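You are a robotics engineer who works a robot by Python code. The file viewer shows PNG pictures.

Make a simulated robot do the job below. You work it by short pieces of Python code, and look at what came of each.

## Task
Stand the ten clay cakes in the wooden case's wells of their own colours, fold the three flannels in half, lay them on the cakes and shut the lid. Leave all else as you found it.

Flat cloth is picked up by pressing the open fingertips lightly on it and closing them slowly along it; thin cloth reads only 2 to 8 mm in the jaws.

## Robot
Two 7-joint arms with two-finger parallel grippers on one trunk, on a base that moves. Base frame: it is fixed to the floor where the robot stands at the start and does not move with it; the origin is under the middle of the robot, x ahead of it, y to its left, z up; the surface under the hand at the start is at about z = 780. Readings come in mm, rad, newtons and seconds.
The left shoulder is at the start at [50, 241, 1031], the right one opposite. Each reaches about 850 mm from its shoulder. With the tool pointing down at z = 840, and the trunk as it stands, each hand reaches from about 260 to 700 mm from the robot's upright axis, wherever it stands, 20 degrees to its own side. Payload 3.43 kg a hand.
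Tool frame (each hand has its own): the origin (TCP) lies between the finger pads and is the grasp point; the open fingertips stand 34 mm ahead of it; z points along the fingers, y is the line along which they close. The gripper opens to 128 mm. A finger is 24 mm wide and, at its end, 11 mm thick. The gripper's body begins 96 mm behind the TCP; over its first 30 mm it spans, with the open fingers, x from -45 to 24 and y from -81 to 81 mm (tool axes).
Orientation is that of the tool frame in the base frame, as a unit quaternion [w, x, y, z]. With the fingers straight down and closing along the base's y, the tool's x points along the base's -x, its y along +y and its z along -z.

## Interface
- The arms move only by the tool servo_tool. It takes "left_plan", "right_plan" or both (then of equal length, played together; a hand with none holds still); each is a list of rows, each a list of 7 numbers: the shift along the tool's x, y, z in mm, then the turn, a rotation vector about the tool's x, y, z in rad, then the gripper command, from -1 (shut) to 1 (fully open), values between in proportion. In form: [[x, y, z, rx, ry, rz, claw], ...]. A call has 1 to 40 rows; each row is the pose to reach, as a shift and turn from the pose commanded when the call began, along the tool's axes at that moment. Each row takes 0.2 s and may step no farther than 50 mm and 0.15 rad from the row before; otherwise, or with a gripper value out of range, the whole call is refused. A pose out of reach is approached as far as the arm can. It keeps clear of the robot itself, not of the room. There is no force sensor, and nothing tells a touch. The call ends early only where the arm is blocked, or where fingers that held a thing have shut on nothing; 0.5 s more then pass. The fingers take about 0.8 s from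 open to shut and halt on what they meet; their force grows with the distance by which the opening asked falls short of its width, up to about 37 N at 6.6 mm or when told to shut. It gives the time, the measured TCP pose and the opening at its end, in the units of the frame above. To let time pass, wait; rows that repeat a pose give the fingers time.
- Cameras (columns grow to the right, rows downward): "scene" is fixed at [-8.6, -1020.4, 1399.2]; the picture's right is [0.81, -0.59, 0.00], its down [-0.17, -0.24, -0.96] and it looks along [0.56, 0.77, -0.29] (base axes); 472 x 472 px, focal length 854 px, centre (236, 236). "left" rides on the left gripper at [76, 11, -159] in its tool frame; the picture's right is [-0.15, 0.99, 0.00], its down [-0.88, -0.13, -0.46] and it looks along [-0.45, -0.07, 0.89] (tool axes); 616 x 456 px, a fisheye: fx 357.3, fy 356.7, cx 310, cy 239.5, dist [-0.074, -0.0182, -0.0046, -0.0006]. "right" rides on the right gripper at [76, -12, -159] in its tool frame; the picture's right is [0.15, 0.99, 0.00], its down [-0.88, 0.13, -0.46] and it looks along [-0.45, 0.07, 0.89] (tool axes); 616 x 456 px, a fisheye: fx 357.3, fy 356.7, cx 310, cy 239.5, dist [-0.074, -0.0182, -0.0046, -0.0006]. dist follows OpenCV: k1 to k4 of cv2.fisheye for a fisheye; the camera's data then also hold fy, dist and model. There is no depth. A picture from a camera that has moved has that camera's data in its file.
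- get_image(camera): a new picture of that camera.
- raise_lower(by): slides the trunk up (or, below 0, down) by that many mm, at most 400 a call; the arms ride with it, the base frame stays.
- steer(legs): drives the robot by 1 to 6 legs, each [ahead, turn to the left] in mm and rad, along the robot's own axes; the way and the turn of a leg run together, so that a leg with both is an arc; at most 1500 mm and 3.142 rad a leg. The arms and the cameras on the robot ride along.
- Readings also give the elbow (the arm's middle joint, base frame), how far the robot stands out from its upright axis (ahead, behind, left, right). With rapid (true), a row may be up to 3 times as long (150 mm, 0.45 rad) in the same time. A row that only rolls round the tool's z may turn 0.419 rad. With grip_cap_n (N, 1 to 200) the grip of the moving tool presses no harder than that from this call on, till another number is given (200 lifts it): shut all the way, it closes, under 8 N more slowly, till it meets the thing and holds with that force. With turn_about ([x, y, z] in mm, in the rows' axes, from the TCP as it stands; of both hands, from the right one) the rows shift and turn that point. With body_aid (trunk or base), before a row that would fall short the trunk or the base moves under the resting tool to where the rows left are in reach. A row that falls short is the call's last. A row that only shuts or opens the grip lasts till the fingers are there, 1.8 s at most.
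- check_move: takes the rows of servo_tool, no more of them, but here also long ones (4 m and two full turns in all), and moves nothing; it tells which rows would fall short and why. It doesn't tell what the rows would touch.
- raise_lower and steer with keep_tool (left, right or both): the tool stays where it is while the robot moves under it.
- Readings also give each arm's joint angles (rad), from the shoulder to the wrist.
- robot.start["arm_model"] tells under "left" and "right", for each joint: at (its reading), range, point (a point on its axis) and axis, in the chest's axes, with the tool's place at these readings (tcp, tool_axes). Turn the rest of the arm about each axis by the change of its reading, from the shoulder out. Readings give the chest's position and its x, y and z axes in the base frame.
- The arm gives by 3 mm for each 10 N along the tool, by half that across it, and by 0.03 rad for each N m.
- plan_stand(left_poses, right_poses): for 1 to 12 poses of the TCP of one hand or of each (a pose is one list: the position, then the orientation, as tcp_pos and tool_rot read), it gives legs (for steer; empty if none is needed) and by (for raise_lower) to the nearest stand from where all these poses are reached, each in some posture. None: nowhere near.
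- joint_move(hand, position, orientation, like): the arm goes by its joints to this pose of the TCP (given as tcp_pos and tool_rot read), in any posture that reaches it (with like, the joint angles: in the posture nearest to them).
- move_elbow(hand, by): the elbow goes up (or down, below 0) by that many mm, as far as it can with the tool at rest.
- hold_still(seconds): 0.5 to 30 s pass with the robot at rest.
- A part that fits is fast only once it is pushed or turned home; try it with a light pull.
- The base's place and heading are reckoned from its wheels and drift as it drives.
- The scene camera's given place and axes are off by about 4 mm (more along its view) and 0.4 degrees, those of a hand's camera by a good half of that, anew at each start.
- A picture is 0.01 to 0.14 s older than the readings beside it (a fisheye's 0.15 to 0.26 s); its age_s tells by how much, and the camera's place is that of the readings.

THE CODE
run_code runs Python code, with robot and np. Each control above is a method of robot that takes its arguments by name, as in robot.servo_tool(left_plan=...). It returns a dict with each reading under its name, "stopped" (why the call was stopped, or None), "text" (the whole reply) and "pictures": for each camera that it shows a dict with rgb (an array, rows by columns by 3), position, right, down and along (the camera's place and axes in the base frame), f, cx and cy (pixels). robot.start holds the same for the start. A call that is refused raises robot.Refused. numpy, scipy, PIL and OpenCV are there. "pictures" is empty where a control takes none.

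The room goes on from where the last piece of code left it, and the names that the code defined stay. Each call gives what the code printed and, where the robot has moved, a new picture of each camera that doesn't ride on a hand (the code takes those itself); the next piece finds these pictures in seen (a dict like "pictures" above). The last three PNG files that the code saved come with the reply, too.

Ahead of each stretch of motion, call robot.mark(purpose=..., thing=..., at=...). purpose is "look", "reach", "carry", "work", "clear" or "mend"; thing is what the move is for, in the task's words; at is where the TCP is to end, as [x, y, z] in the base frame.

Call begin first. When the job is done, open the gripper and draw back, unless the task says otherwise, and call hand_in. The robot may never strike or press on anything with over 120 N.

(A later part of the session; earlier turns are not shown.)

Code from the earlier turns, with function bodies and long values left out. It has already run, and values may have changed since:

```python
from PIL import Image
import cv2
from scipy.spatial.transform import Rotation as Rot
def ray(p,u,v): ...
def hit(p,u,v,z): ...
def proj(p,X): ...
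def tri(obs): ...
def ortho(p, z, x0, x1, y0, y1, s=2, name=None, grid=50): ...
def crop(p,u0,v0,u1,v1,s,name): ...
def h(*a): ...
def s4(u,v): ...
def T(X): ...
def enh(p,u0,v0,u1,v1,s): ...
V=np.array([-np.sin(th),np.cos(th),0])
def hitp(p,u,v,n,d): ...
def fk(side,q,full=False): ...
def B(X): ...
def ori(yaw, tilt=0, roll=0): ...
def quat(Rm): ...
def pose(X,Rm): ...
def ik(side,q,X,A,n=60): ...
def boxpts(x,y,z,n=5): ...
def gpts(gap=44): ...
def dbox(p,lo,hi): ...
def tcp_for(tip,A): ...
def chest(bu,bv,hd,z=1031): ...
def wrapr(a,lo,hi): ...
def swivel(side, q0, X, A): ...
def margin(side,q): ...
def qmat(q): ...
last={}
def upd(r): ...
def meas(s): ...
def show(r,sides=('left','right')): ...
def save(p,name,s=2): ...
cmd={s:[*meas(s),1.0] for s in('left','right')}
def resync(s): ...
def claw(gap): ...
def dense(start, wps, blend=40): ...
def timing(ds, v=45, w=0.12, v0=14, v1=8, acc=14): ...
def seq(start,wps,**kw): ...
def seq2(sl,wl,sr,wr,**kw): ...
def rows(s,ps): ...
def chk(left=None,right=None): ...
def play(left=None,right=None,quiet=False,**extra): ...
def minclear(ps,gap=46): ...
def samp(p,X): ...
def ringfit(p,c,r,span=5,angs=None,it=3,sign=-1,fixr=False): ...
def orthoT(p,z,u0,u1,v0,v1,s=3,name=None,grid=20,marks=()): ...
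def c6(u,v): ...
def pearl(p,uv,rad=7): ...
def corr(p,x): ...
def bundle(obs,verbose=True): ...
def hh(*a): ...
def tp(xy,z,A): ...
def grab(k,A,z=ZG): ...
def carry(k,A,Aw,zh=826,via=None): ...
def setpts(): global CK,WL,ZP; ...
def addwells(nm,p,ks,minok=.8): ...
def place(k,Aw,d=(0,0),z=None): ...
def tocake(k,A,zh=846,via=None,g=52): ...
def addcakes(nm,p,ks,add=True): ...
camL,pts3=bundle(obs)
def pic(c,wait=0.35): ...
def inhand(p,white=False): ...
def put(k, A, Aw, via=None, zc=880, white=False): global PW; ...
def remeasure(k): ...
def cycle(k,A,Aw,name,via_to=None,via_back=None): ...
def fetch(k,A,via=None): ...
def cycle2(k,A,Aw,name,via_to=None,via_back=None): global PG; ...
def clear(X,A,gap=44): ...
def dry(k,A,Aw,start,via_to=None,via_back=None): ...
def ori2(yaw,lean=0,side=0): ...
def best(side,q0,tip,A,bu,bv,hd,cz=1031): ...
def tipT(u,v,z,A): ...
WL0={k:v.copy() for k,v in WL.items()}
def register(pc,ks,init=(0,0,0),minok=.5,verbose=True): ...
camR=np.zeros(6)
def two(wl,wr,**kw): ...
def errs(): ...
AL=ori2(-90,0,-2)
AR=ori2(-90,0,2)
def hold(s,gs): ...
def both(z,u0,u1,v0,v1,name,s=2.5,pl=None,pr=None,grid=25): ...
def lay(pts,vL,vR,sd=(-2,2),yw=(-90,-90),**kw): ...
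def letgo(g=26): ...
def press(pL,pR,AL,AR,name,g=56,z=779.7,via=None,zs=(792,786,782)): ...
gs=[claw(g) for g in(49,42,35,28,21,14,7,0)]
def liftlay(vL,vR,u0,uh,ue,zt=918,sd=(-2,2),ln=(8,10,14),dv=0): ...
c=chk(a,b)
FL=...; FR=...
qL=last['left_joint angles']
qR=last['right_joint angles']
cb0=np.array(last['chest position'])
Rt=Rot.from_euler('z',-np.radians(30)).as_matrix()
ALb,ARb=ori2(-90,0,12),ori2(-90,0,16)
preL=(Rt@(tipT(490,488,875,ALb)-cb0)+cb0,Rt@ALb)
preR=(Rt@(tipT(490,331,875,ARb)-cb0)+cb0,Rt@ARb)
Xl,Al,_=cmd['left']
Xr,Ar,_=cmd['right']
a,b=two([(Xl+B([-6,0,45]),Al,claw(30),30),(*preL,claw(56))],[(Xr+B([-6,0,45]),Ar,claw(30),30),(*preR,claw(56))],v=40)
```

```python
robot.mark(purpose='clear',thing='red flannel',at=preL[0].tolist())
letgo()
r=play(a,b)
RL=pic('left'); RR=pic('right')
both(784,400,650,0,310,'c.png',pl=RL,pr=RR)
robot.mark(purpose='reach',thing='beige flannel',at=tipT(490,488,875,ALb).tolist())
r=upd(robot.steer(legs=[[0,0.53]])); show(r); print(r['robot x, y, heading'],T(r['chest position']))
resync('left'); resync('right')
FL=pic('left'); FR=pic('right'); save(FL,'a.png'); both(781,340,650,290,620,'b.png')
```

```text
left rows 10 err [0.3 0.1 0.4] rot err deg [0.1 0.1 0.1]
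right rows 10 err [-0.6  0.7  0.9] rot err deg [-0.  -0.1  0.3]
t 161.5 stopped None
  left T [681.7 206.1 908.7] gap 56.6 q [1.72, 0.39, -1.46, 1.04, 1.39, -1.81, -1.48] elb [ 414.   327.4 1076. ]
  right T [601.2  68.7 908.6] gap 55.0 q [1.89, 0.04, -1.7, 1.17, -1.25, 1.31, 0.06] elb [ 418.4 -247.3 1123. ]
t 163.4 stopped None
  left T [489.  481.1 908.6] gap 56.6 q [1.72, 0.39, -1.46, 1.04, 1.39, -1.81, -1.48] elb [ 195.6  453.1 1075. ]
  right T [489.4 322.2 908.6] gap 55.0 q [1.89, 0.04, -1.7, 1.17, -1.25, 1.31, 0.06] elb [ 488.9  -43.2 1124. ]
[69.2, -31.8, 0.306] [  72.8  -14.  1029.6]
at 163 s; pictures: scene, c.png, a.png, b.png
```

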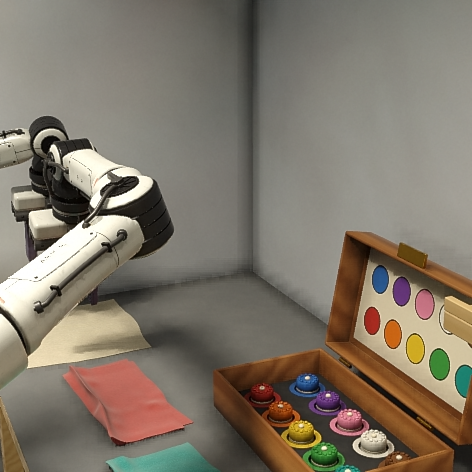

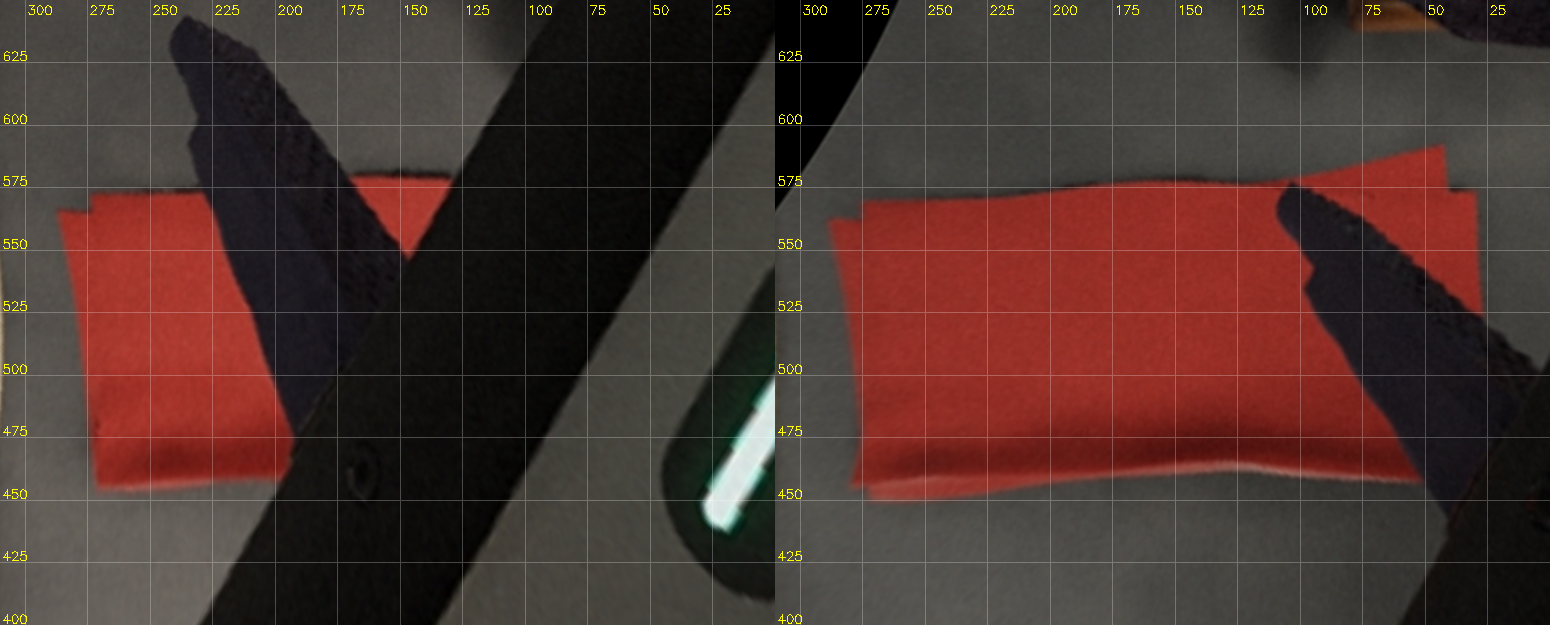

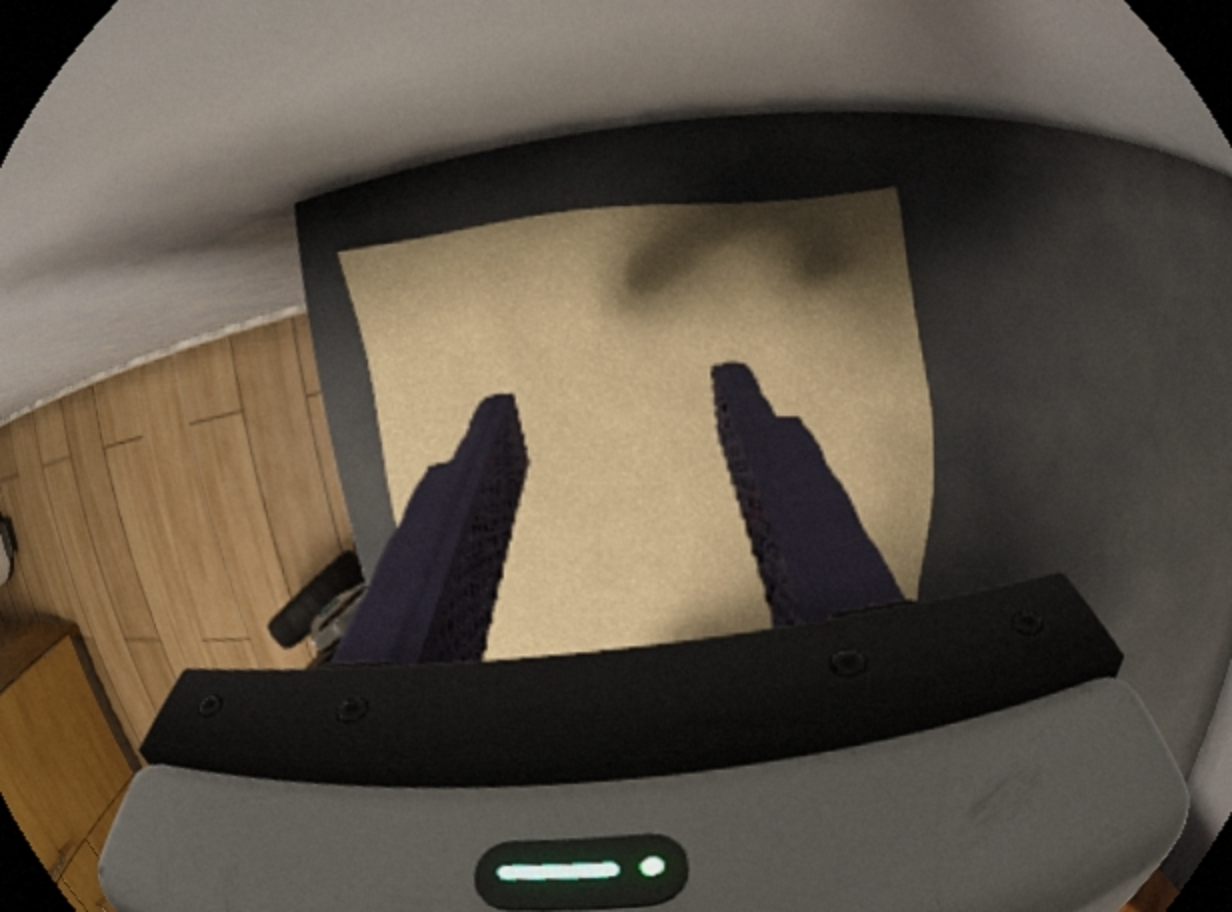

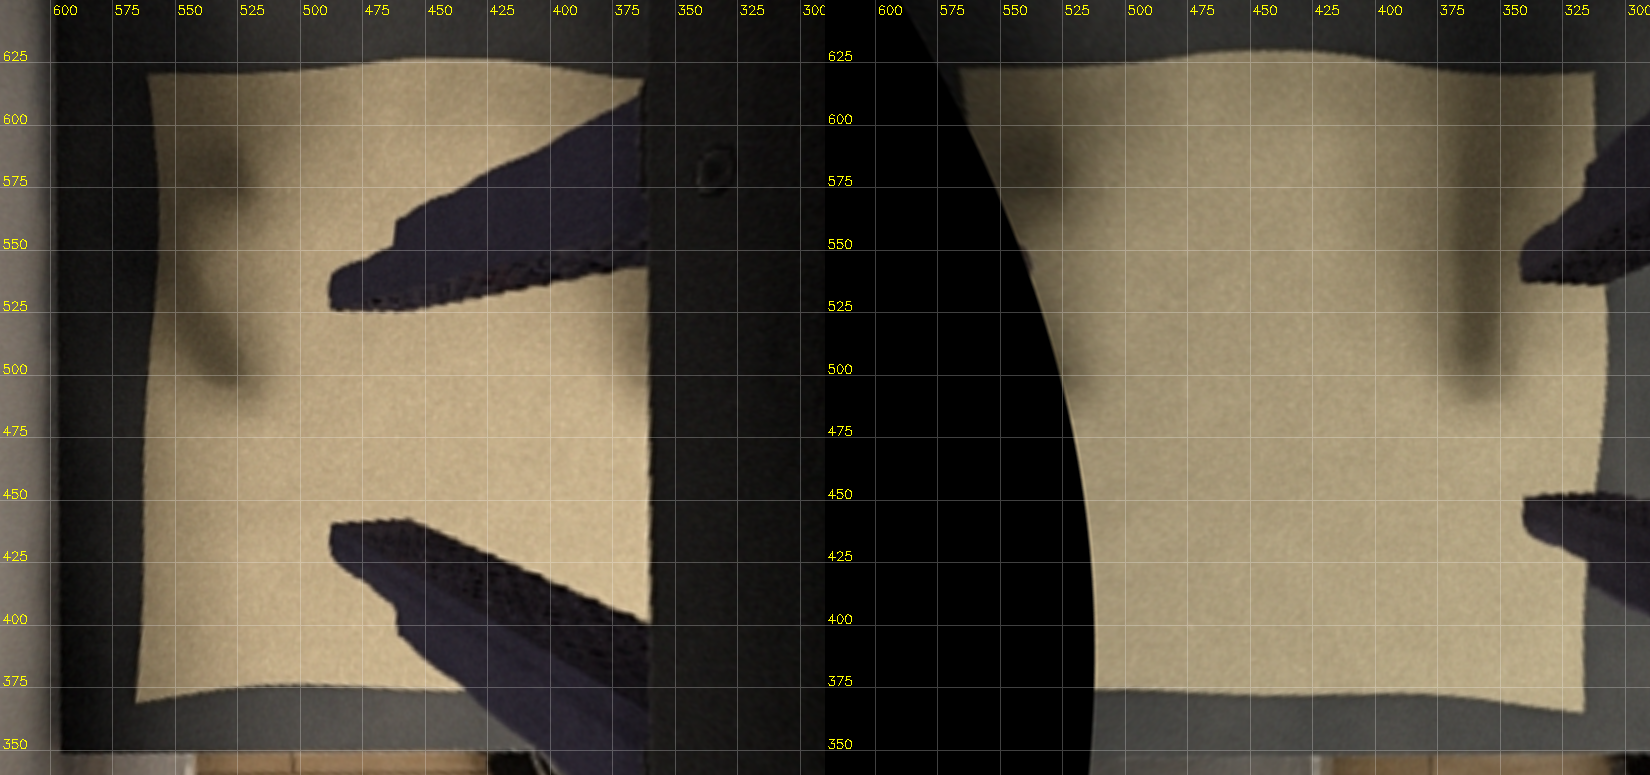

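```python
WALL=596
r=press((500.5,517),(498,366),ALb,ARb,'beige flannel',z=(781.3,782.1),zs=(793,(787,788),(783.5,784.5)))
FL=pic('left'); FR=pic('right'); save(FL,'a.png'); save(FR,'b.png')
```

```text
clear {'left': 18, 'back': 356, 'lid': 435, 'case': 371}
every row is in reach
left rows 9 err [-0.4 -0.   2.3] rot err deg [ 0.2 -0.1 -0.1]
right rows 9 err [-0.6  0.7  2.5] rot err deg [ 0.  -0.  -0.1]
t 166.0 stopped None
  left T [500.1 509.9 816.9] gap 55.4 q [1.56, 0.39, -1.48, 0.96, 1.3, -1.64, -1.54] elb [ 200.7  453.2 1029. ]
  right T [497.4 357.3 817.3] gap 55.0 q [1.71, -0.08, -1.78, 1.0, -1.33, 1.19, 0.0] elb [ 478.8   -6.5 1070. ]
at 166 s; pictures: scene, a.png, b.png
```

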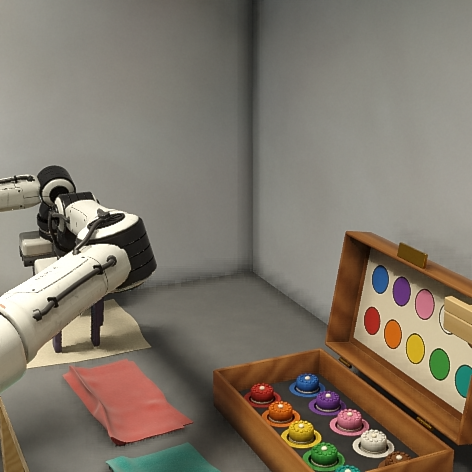

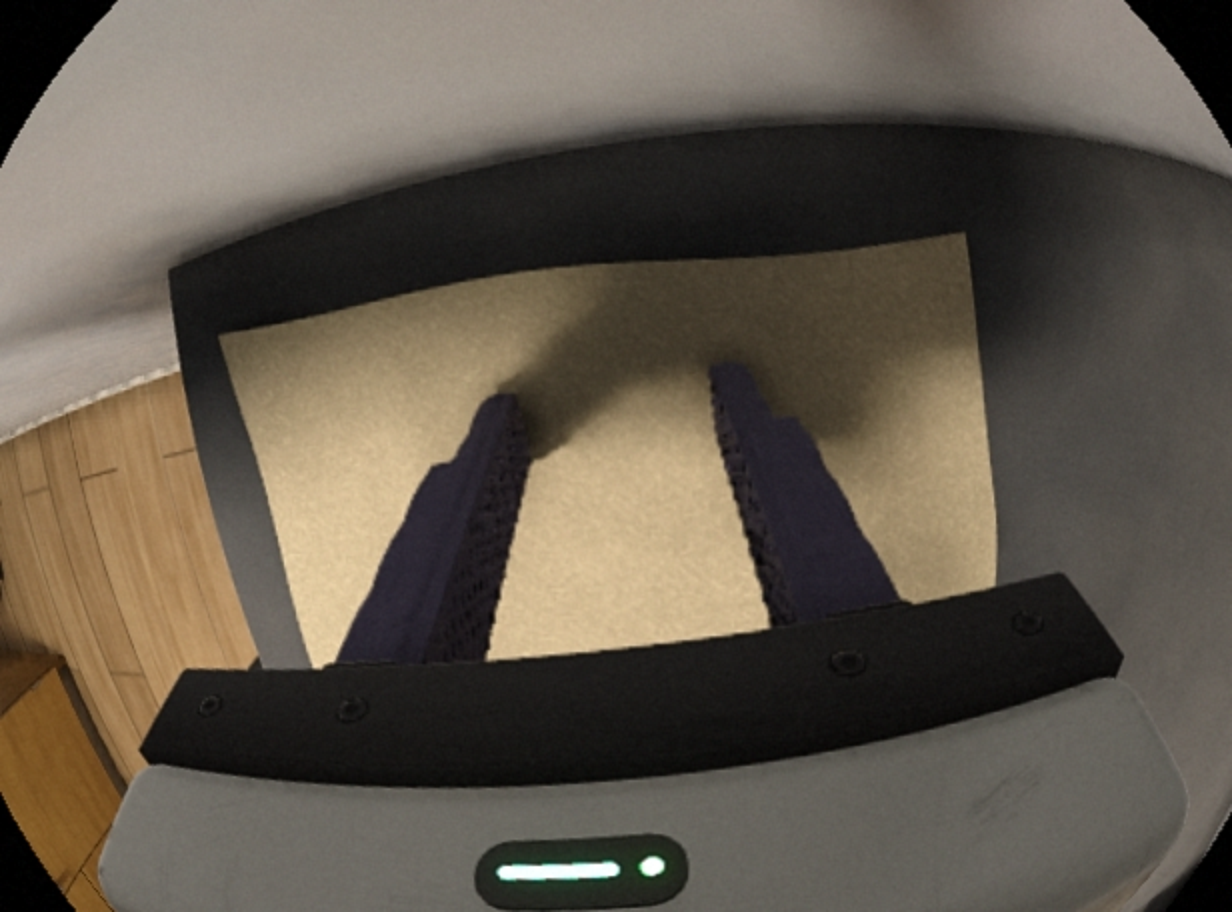

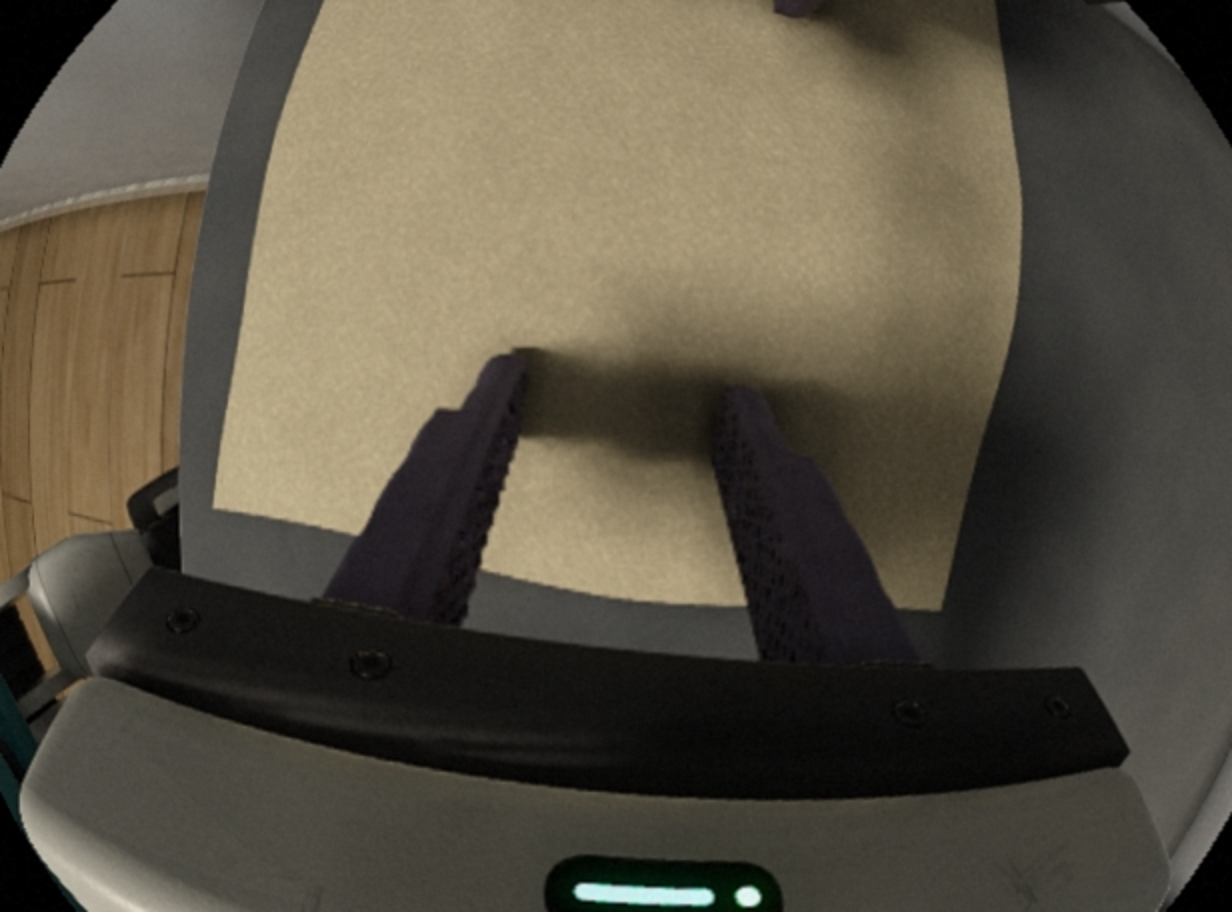

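```python
robot.mark(purpose='work',thing='beige flannel',at=cmd['left'][0].tolist())
gs=[claw(g) for g in(49,42,35,28,21,14,7,0)]
r=play(hold('left',gs),hold('right',gs))
FL=pic('left'); FR=pic('right'); save(FL,'a.png'); save(FR,'b.png'); both(781,350,650,290,600,'c.png')
```

```text
left rows 8 err [-0.5 -0.   2.3] rot err deg [-0.3 -0.1  0.2]
right rows 8 err [-0.2  1.3  3.6] rot err deg [ 0.   0.1 -0.1]
time: 172.4
left_tcp_pos: [598.5, 389.6, 816.9]
left_tool_rot: [-0.063, 0.775, 0.624, 0.081]
left_finger_gap: 7.7
left_joint angles: [1.56, 0.391, -1.477, 0.958, 1.306, -1.644, -1.543]
left_elbow: [293.0, 400.0, 1028.0]
right_tcp_pos: [563.5, 241.7, 818.4]
right_tool_rot: [-0.088, 0.773, 0.619, 0.108]
right_finger_gap: 6.7
right_joint angles: [1.714, -0.08, -1.773, 0.991, -1.33, 1.194, 0.0]
right_elbow: [466.0, -110.0, 1070.0]
left joints allow a turn about the tool's z of: [1.396, -4.712]
right joints allow a turn about the tool's z of: [3.142, -2.967]
trunk travel left (down, up): [-201.0, 200.0]
robot x, y, heading: [69.2, -31.7, 0.306]
stands out: [690.0, 280.0, 400.0, 300.0]
chest position: [67.8, -29.1, 1029.4]
chest axes: [[0.9533, 0.3019, 0.0002], [-0.3019, 0.9533, 0.0001], [-0.0002, -0.0001, 1.0]]
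stopped in row 7 (right hand): the held thing left the tool; the commanded pose is now the measured one
t 172.4 stopped stopped in row 7 (right hand): the held thing left the tool; the commanded pose is now the measured one
  left T [500.  509.9 816.9] gap 7.7 q [1.56, 0.39, -1.48, 0.96, 1.31, -1.64, -1.54] elb [ 199.5  453.9 1028. ]
  right T [497.8 357.9 818.4] gap 6.7 q [1.71, -0.08, -1.77, 0.99, -1.33, 1.19, 0.0] elb [ 478.8   -6.5 1070. ]
at 173 s; pictures: scene, a.png, b.png, c.png
```

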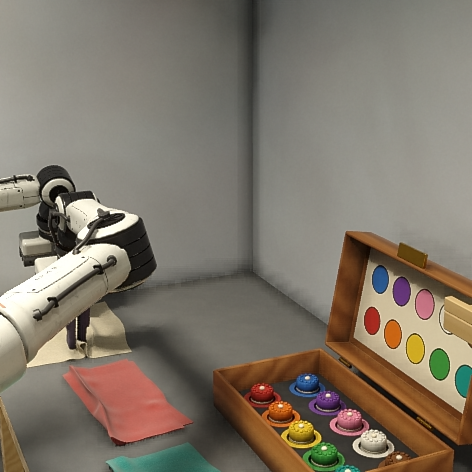

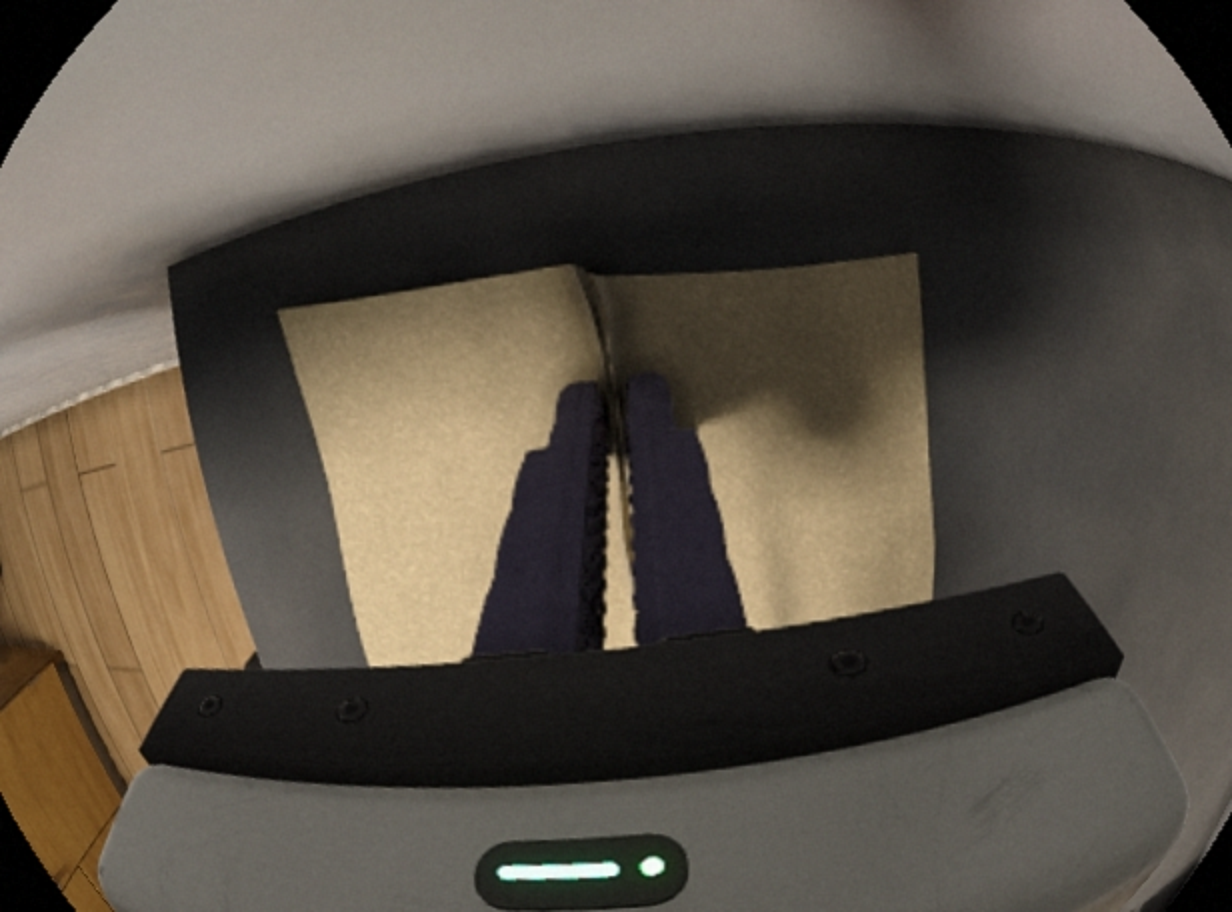

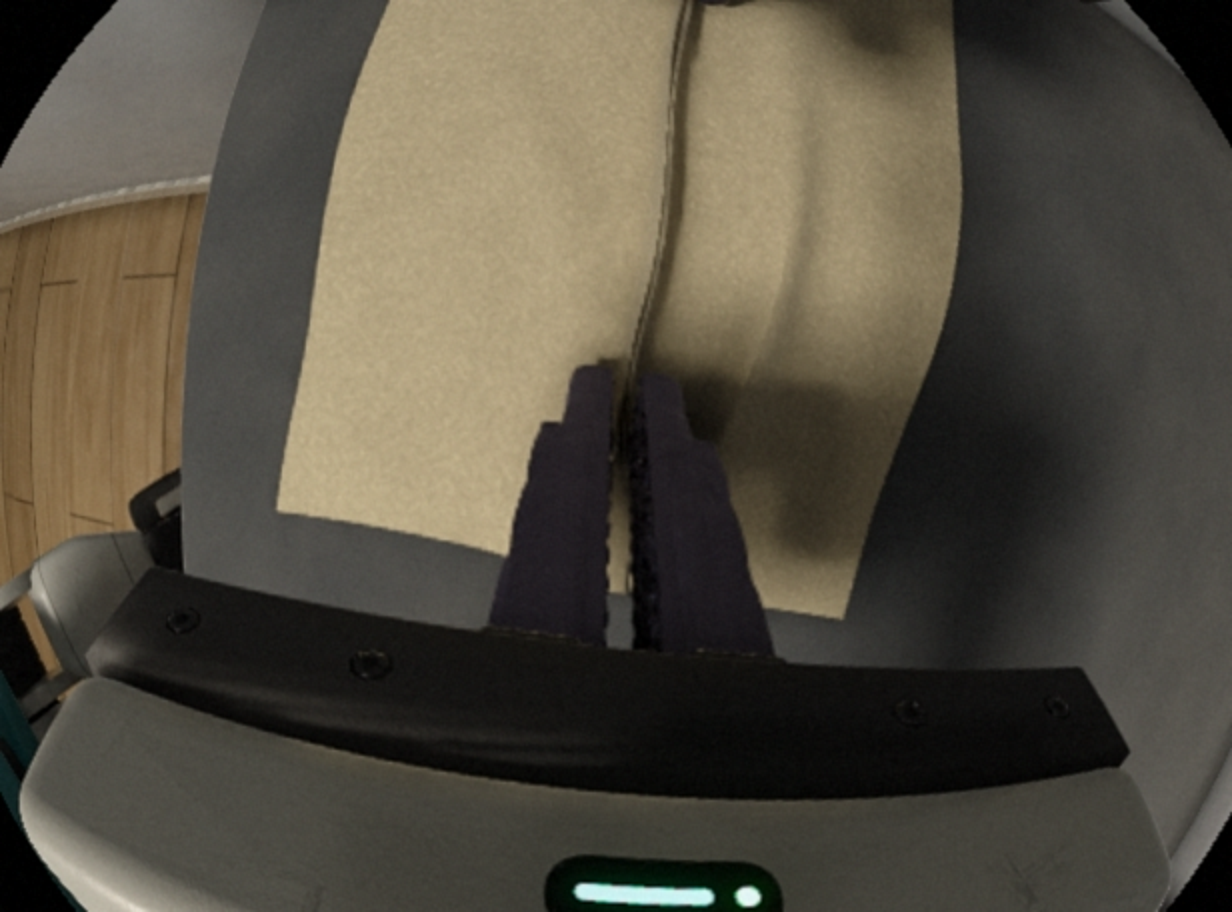

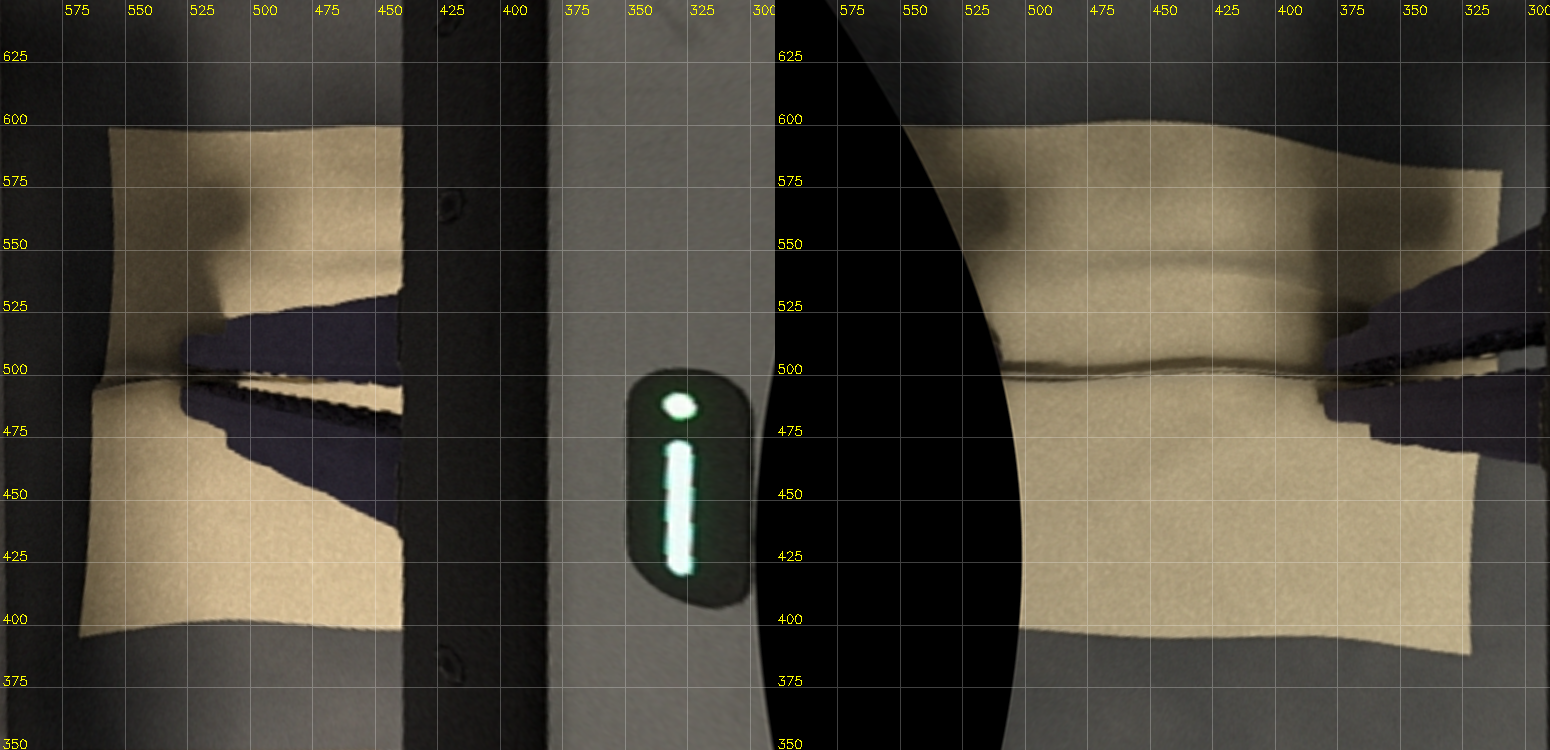

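```python
r=play(hold('left',[-1.]),hold('right',[-1.]))
FL=pic('left'); FR=pic('right')
Image.fromarray(np.hstack([cv2.resize(q['rgb'][0:330,100:520],None,fx=2,fy=2,interpolation=cv2.INTER_CUBIC) for q in(FL,FR)])).save('a.png'); both(781,350,650,290,600,'c.png')
a,b=liftlay(517,366,499,585,460,zt=912,sd=(12,16),ln=(17,17,18),dv=-10)
c=chk(a,b); print(minclear(a,10),minclear(b,10))
```

```text
left rows 1 err [ 0.  -0.1  0. ] rot err deg [ 0.   0.  -0.1]
right rows 1 err [-0.2  0.1  1.1] rot err deg [ 0.1 -0.1 -0. ]
t 173.7 stopped None
  left T [500.  509.8 816.9] gap 2.6 q [1.56, 0.39, -1.48, 0.96, 1.3, -1.64, -1.54] elb [ 199.5  453.9 1028. ]
  right T [497.6 358.  819.5] gap 2.6 q [1.72, -0.08, -1.77, 0.99, -1.33, 1.19, 0.0] elb [ 478.8   -6.5 1070. ]
every row is in reach
{'left': 18, 'back': 310, 'lid': 422, 'case': 374} {'left': 182, 'back': 308, 'lid': 299, 'case': 223}
at 174 s; pictures: scene, a.png, c.png
```

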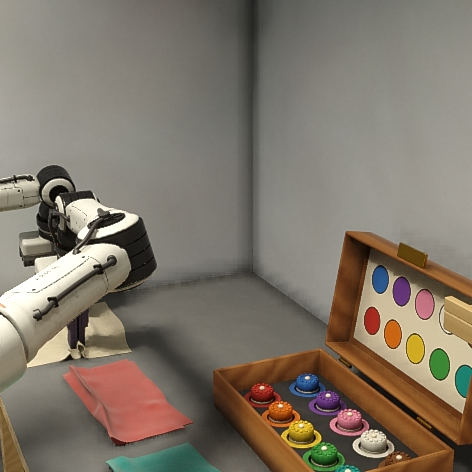

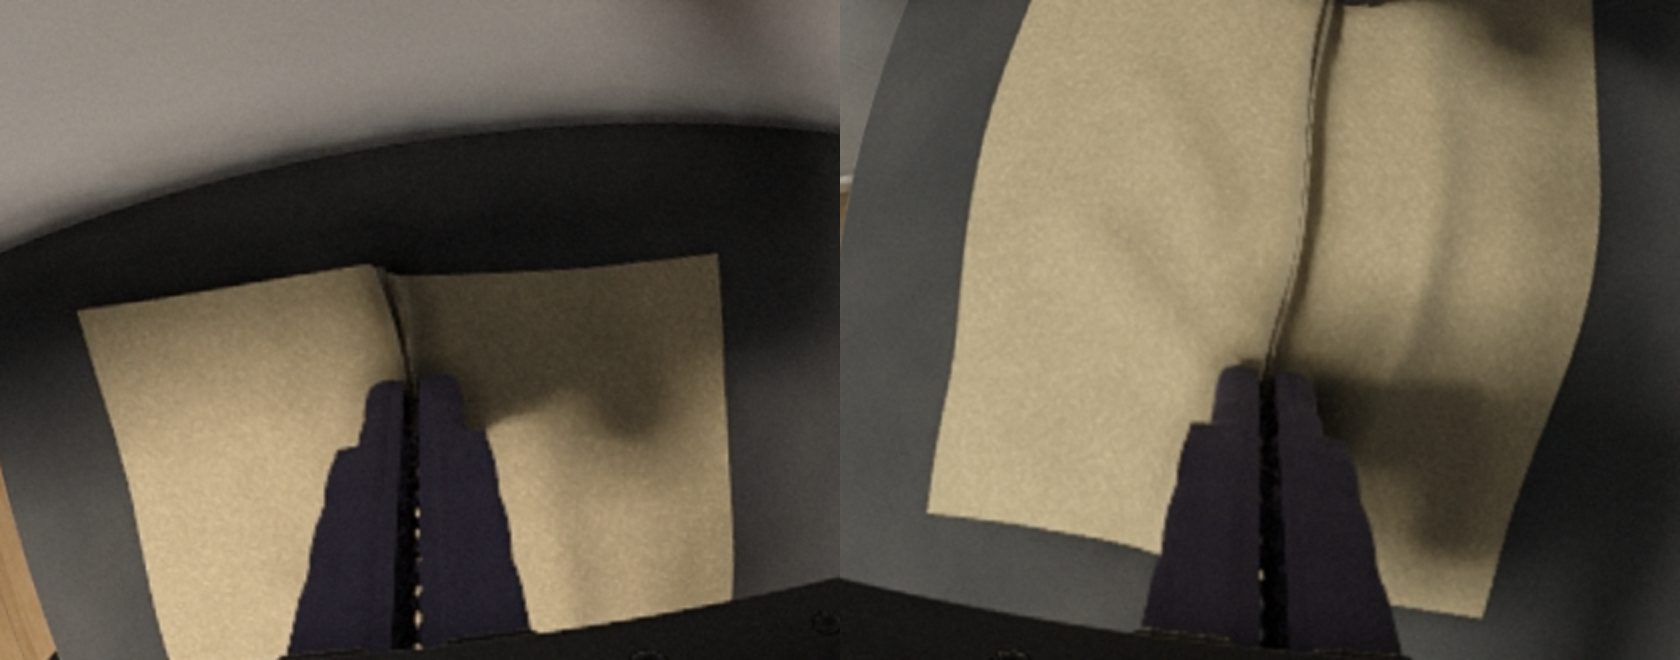

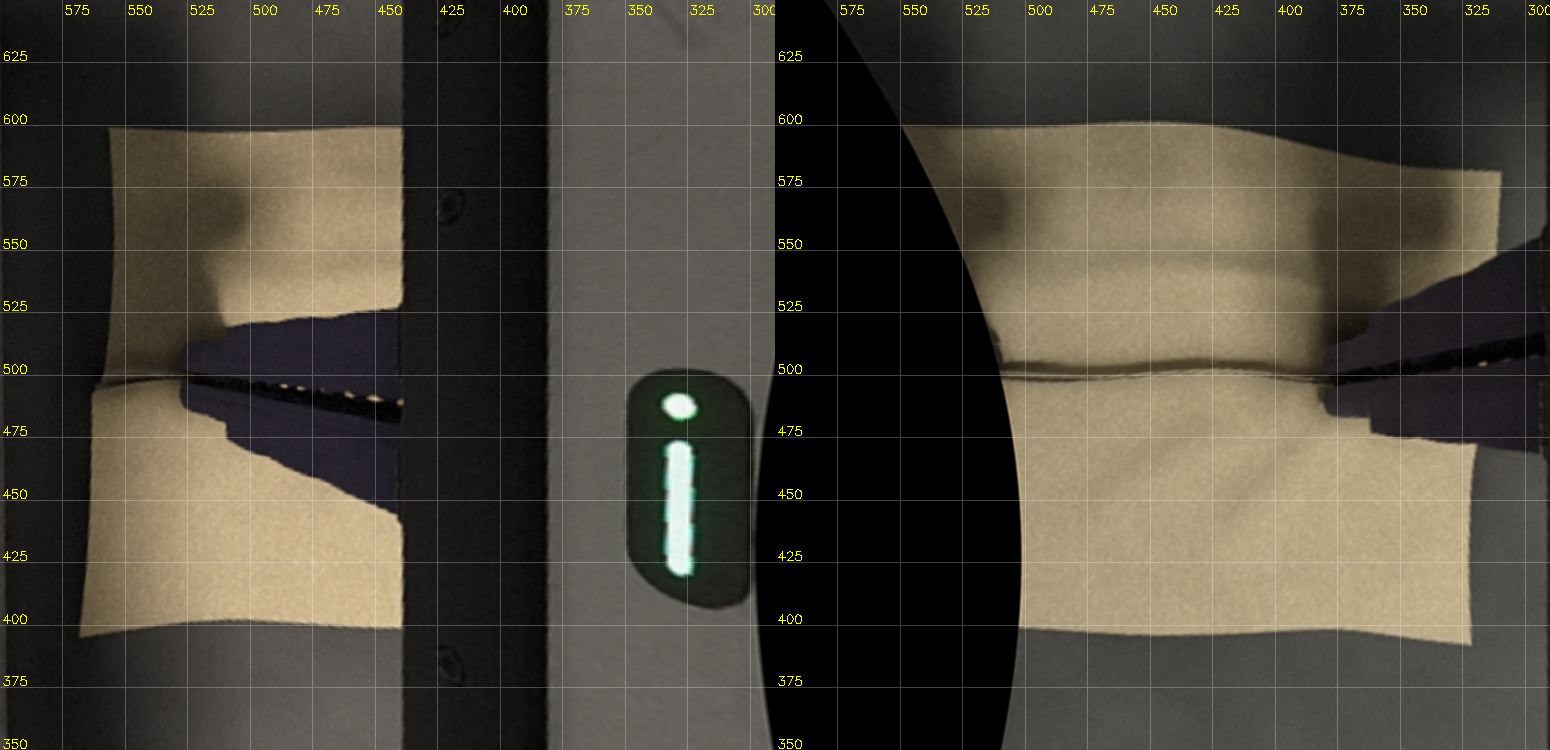

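```python
c_now=np.array(last['chest position']); c_now[2]=0
c_new=c_now+B([49,10.4,0]); Rt=Rot.from_euler('z',np.radians(36)).as_matrix()
def pre(X,A): return Rt@(X-c_new)+c_now,Rt@A
A1,A2=ori2(-90,25,12),ori2(-90,25,16)
hl=pre(tipT(755,-5,965,A1),A1); hr=pre(tipT(755,-157,965,A2),A2); print(T(hl[0]),T(hr[0]))
def rigid(path,sepL,sepR,sd,yw=-90,**kw):
    # path: (u,v,z of the fold's middle, heading deg, lean); both hands keep their places on the fold
    def pz(p):
        Rz=Rot.from_euler('z',np.radians(p[3])).as_matrix(); out=[]
        for sep,s in zip((sepL,sepR),sd):
            A=Rz@ori2(yw,p[4],s); out.append((tcp_for(B(p[:3])+Rz@B(sep),A),A,-1.,p[5] if len(p)>5 else 30))
        return out
    W=[pz(p) for p in path]
    return two([w[0] for w in W],[w[1] for w in W],**kw)
mid=T(Rt@(B([755,-81,965])-c_new)+c_now); print(mid)
path=[(502,438,885,0,4,60),((502+mid[0])/2,(438+mid[1])/2,955,18,15,60),(*mid,36,25)]
a,b=rigid(path,(1,76,0),(-1,-76,0),(12,16),v=30,v0=8,v1=5,acc=7)
print([round(np.linalg.norm((x[0]+34*x[1][:,2])-(y[0]+34*y[1][:,2])),1) for x,y in zip(a,b)])
c=chk(a,b); print(len(a),minclear(a,10),minclear(b,10))
qL=last['left_joint angles']; qR=last['right_joint angles']
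for u,z,ln in [(755,965,25),(803,935,30),(695,825,30)]:
    print(u,'L',best('left',qL,[u,-5,z],ori2(-90,ln,12),122,-4,-6),' R',best('right',qR,[u,-157,z],ori2(-90,ln,16),122,-4,-6))
for nm,vl,vr in[('red',236,66),('teal',-56,-226)]:
    print(nm,'L',best('left',qL,[460,vl,785],AL,122,-4,-6),' R',best('right',qR,[460,vr,785],AR,122,-4,-6))
```

```text
[578.8 343.3 995.1] [669.7 218.6 994.6]
[630.7 295.8 965. ]
[np.float64(149.8), np.float64(150.1), np.float64(150.7), np.float64(150.8), np.float64(150.1), np.float64(149.9), np.float64(150.1), np.float64(149.9), np.float64(149.4), np.float64(149.5), np.float64(149.8), np.float64(150.2), np.float64(150.7), np.float64(151.2), np.float64(151.7), np.float64(152.0)]
every row is in reach
16 {'left': 18, 'back': 290, 'lid': 323, 'case': 270} {'left': 182, 'back': 196, 'lid': 173, 'case': 178}
755 L 0.40 [2.1, -0.0, -1.9, 1.0, 1.7, -1.6, -0.5] elb [ 468.  181. 1174.]  R 0.79 [2.0, 0.4, -1.7, 1.2, -1.3, 1.2, -1.0] elb [ 397. -392. 1145.]
803 L 0.38 [1.9, -0.0, -1.6, 0.9, 1.3, -1.6, -0.6] elb [ 490.  174. 1118.]  R 0.80 [1.8, 0.4, -1.6, 1.1, -1.5, 1.2, -1.0] elb [ 419. -381. 1099.]
695 L 0.53 [1.9, 0.1, -1.9, 1.5, 1.4, -1.5, -0.0] elb [ 493.  222. 1126.]  R 0.75 [1.4, 0.7, -1.3, 1.8, -1.9, 1.2, -0.7] elb [ 375. -456.  990.]
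red L 0.14 [1.3, 1.3, -1.2, 2.4, 1.6, -1.7, -0.4] elb [ 328.  512. 1011.]  R 0.35 [1.6, -0.1, -1.5, 1.7, -1.5, 1.6, 0.1] elb [ 457. -244. 1047.]
teal L 0.59 [1.8, 0.2, -1.7, 1.9, 1.8, -1.4, 0.2] elb [ 498.  247. 1106.]  R 0.32 [1.5, 0.9, -1.4, 2.2, -1.5, 1.7, -0.4] elb [ 326. -502. 1016.]
at 174 s; pictures: scene
```

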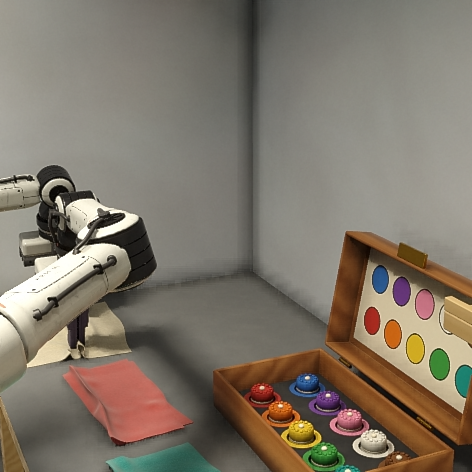

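```python
path=[(502,441,920,0,4,40),((502+mid[0])/2,(441+mid[1])/2,960,18,15,60),(*mid,36,25)]
a,b=rigid(path,(1,76,0),(-1,-76,0),(12,16),v=30,v0=8,v1=5,acc=7)
c=chk(a,b); print(minclear(a,10))
if 'every row' in c['text']:
    robot.mark(purpose='work',thing='beige flannel',at=a[-1][0].tolist())
    r=play(a,b)
    if not r['stopped'] and min(r['left_finger_gap'],r['right_finger_gap'])>1:
        robot.mark(purpose='carry',thing='beige flannel',at=tipT(755,-5,965,A1).tolist())
        r=upd(robot.steer(legs=[[51,-0.635]])); show(r); print(r['robot x, y, heading'],T(r['chest position']))
        resync('left'); resync('right')
    FL=pic('left',.6); FR=pic('right'); save(FL,'a.png'); save(FR,'b.png')
```

```text
every row is in reach
{'left': 18, 'back': 290, 'lid': 323, 'case': 270}
left rows 17 err [ 0.7 -0.4 -1.2] rot err deg [ 0.1 -0.1 -0.1]
right rows 17 err [-0.9 -0.3 -0.1] rot err deg [-0.  -0.1 -0.1]
t 177.6 stopped None
  left T [580.3 343.4 993.9] gap 2.6 q [1.84, 0.0, -1.41, 0.93, 1.2, -1.81, -0.58] elb [ 263.   352.3 1116. ]
  right T [667.9 217.7 994.5] gap 2.4 q [1.91, 0.46, -1.58, 1.2, -1.37, 1.3, -0.96] elb [ 530.3 -165.1 1125. ]
t 179.8 stopped None
  left T [742.1  -4.6 994.8] gap 2.6 q [1.84, 0.0, -1.41, 0.93, 1.2, -1.81, -0.58] elb [ 488.3  186.1 1116. ]
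  right T [ 740.8 -158.2  994.8] gap 2.4 q [1.91, 0.46, -1.58, 1.2, -1.37, 1.3, -0.96] elb [ 407.3 -391.1 1125. ]
[117.3, -29.0, -0.313] [ 121.1   -2.6 1029.4]
at 180 s; pictures: scene, a.png, b.png
```

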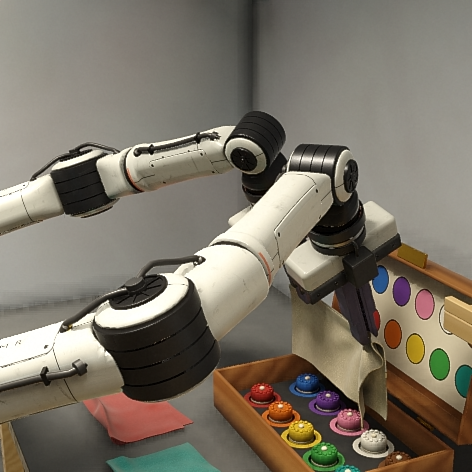

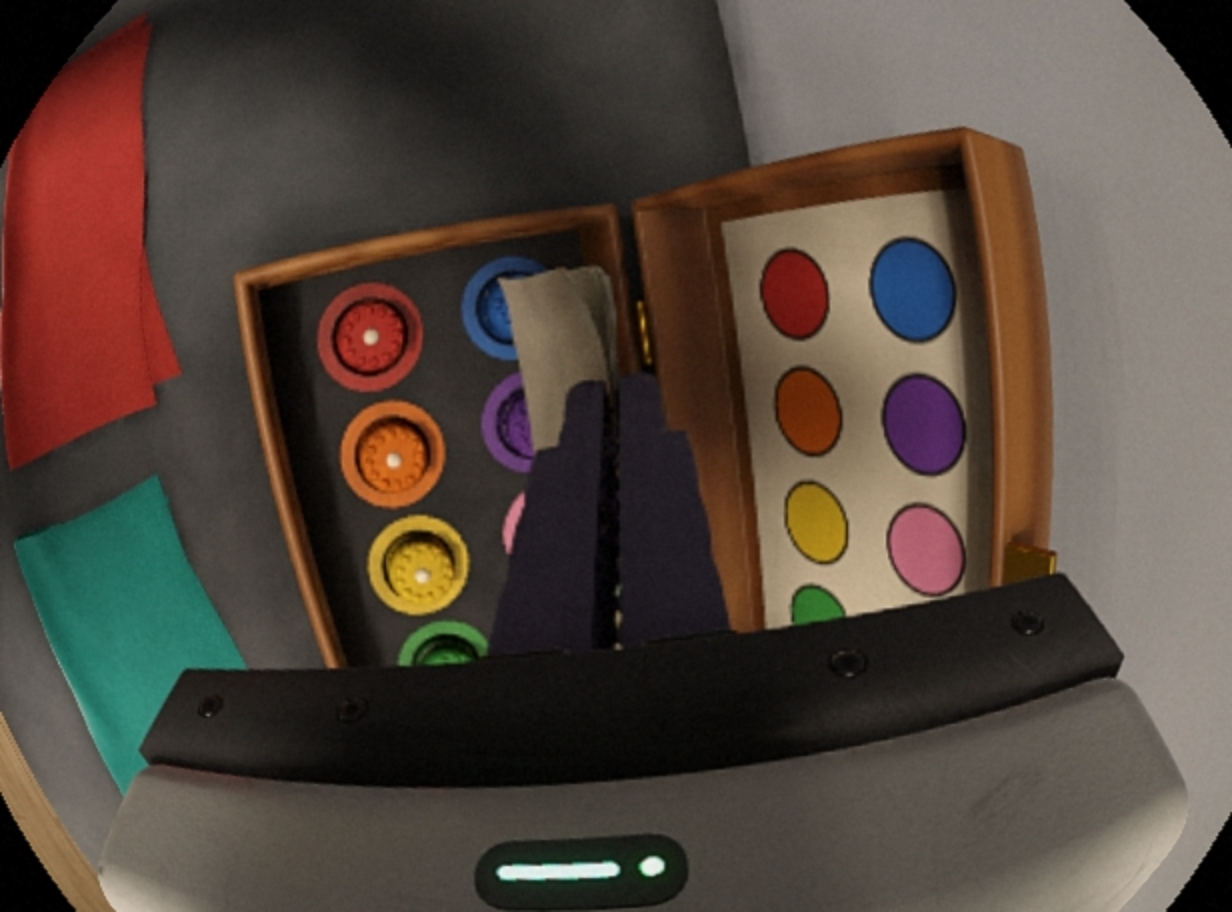

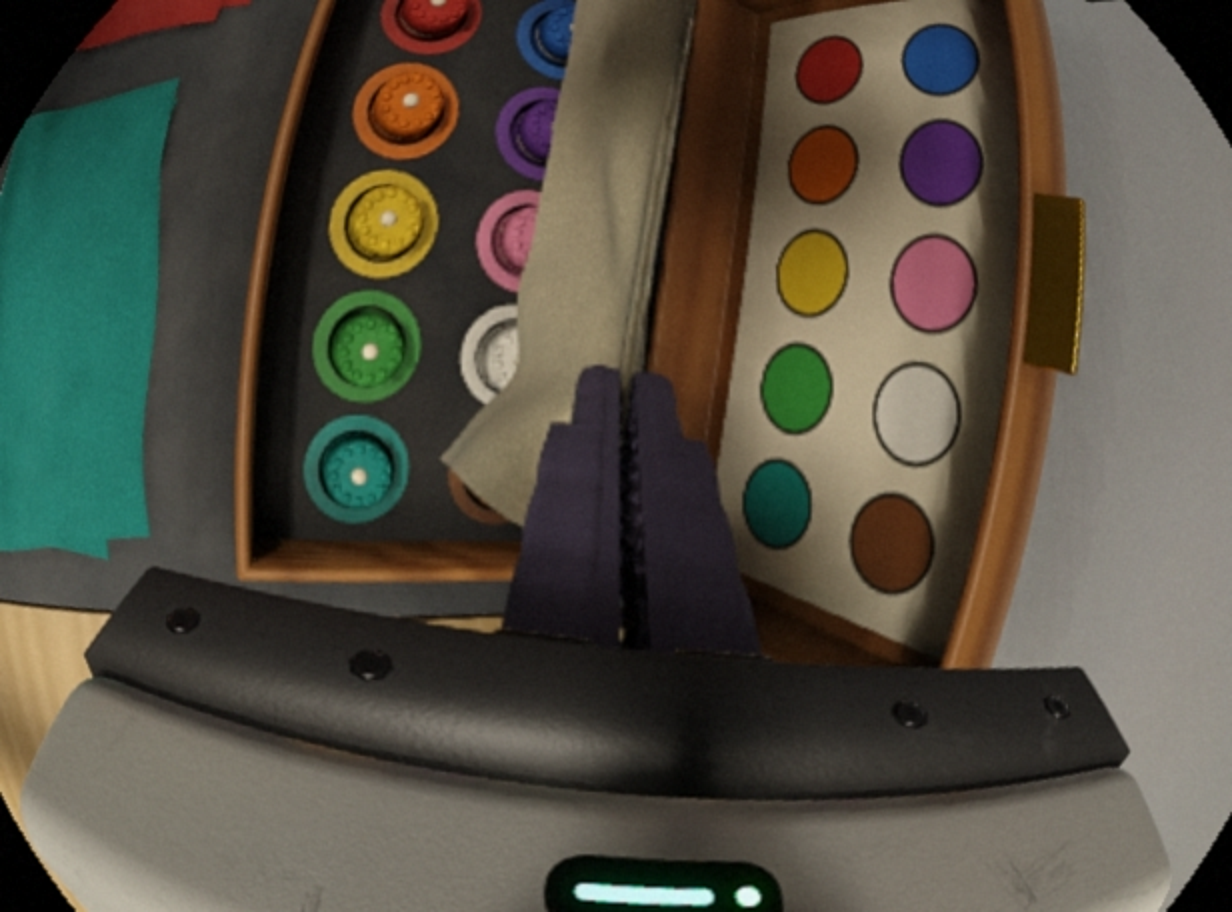

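```python
cFL=corr(FL,camL); cFR=corr(FR,camR); LID_L,LID_R=FL,FR
for k,uv in {'red':(371,337),'orange':(393,454),'yellow':(419,565)}.items(): print(k,T(hit(cFL,uv[0]/2-.25,uv[1]/2-.25,797.4))-T(WL0[k]))
for k,uv in {'teal':(356,468),'yellow':(384,223),'green':(366,346),'orange':(406,111)}.items(): print('R',k,T(hit(FR,uv[0]/2-.25,uv[1]/2-.25,797.4))-T(WL0[k]))
for n,uv in {'FL outer':(235,274),'FL inner':(255,285),'BL outer':(617,204)}.items(): print(n,T(hit(cFL,uv[0]/2,uv[1]/2,837)))
for n,uv in {'FR outer':(237,582),'FR inner':(251,568)}.items(): print(n,T(hit(cFR,uv[0]/2,uv[1]/2,837)))
Sx=seen['scene']
for n,o in {'tab L top':hh((cFL,1056,551),(cFR,1085,199)),'tab L base':hh((cFL,1007,541),(cFR,1034,194)),'blue dot':hh((cFL,913,289),(cFR,940,60)),'red dot':hh((cFL,795,293),(cFR,829,69)),'pink dot':hh((cFL,926,548),(cFR,934,283)),'yellow dot':hh((cFL,816,522),(cFR,812,272))}.items():
    X,res=tri(o); print(n,T(X),res)
for n,uv in {'lid top-left rim':(966,127),'lid top-left back':(1023,148),'lid bottom-left':(634,200)}.items(): print(n,T(hitp(cFL,uv[0]/2,uv[1]/2,V,79)))
print('tab R top',T(hitp(cFR,1078/2,374/2,V,-112)),T(hitp(cFR,1024/2,362/2,V,-112)))
crop(FR,470,70,570,220,8,'a.png'); crop(Sx,270,220,472,472,4,'b.png')
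```

```text
red [ 1.6 -2.8  0. ]
orange [ 1.3 -2.3  0. ]
yellow [ 1.1 -2.2  0. ]
R teal [-1.7 -1.9  0. ]
R yellow [-1.2 -0.8  0. ]
R green [-1.7 -1.8  0. ]
R orange [-1.2 -1.   0. ]
FL outer [638.1  79.  837. ]
FL inner [647.1  71.7 837. ]
BL outer [822.9  82.9 837. ]
FR outer [ 639.9 -253.1  837. ]
FR inner [ 647.2 -245.9  837. ]
tab L top [ 863.7  -49.1 1048.6] [1.2 1.2]
tab L base [ 860.4  -49.6 1028.8] [0.8 0.8]
blue dot [885.6  30.  964.4] [0. 0.]
red dot [874.2  30.1 900.7] [0.3 0.3]
pink dot [890.1 -78.7 962.6] [0.8 0.8]
yellow dot [877.9 -79.1 898.6] [0.3 0.3]
lid top-left rim [ 843.1   79.  1036.1]
lid top-left back [ 884.7   79.  1030. ]
lid bottom-left [814.7  79.  873.6]
tab R top [ 832.3 -112.  1065.9] [ 829.  -112.  1048.8]
at 180 s; pictures: a.png, b.png
```

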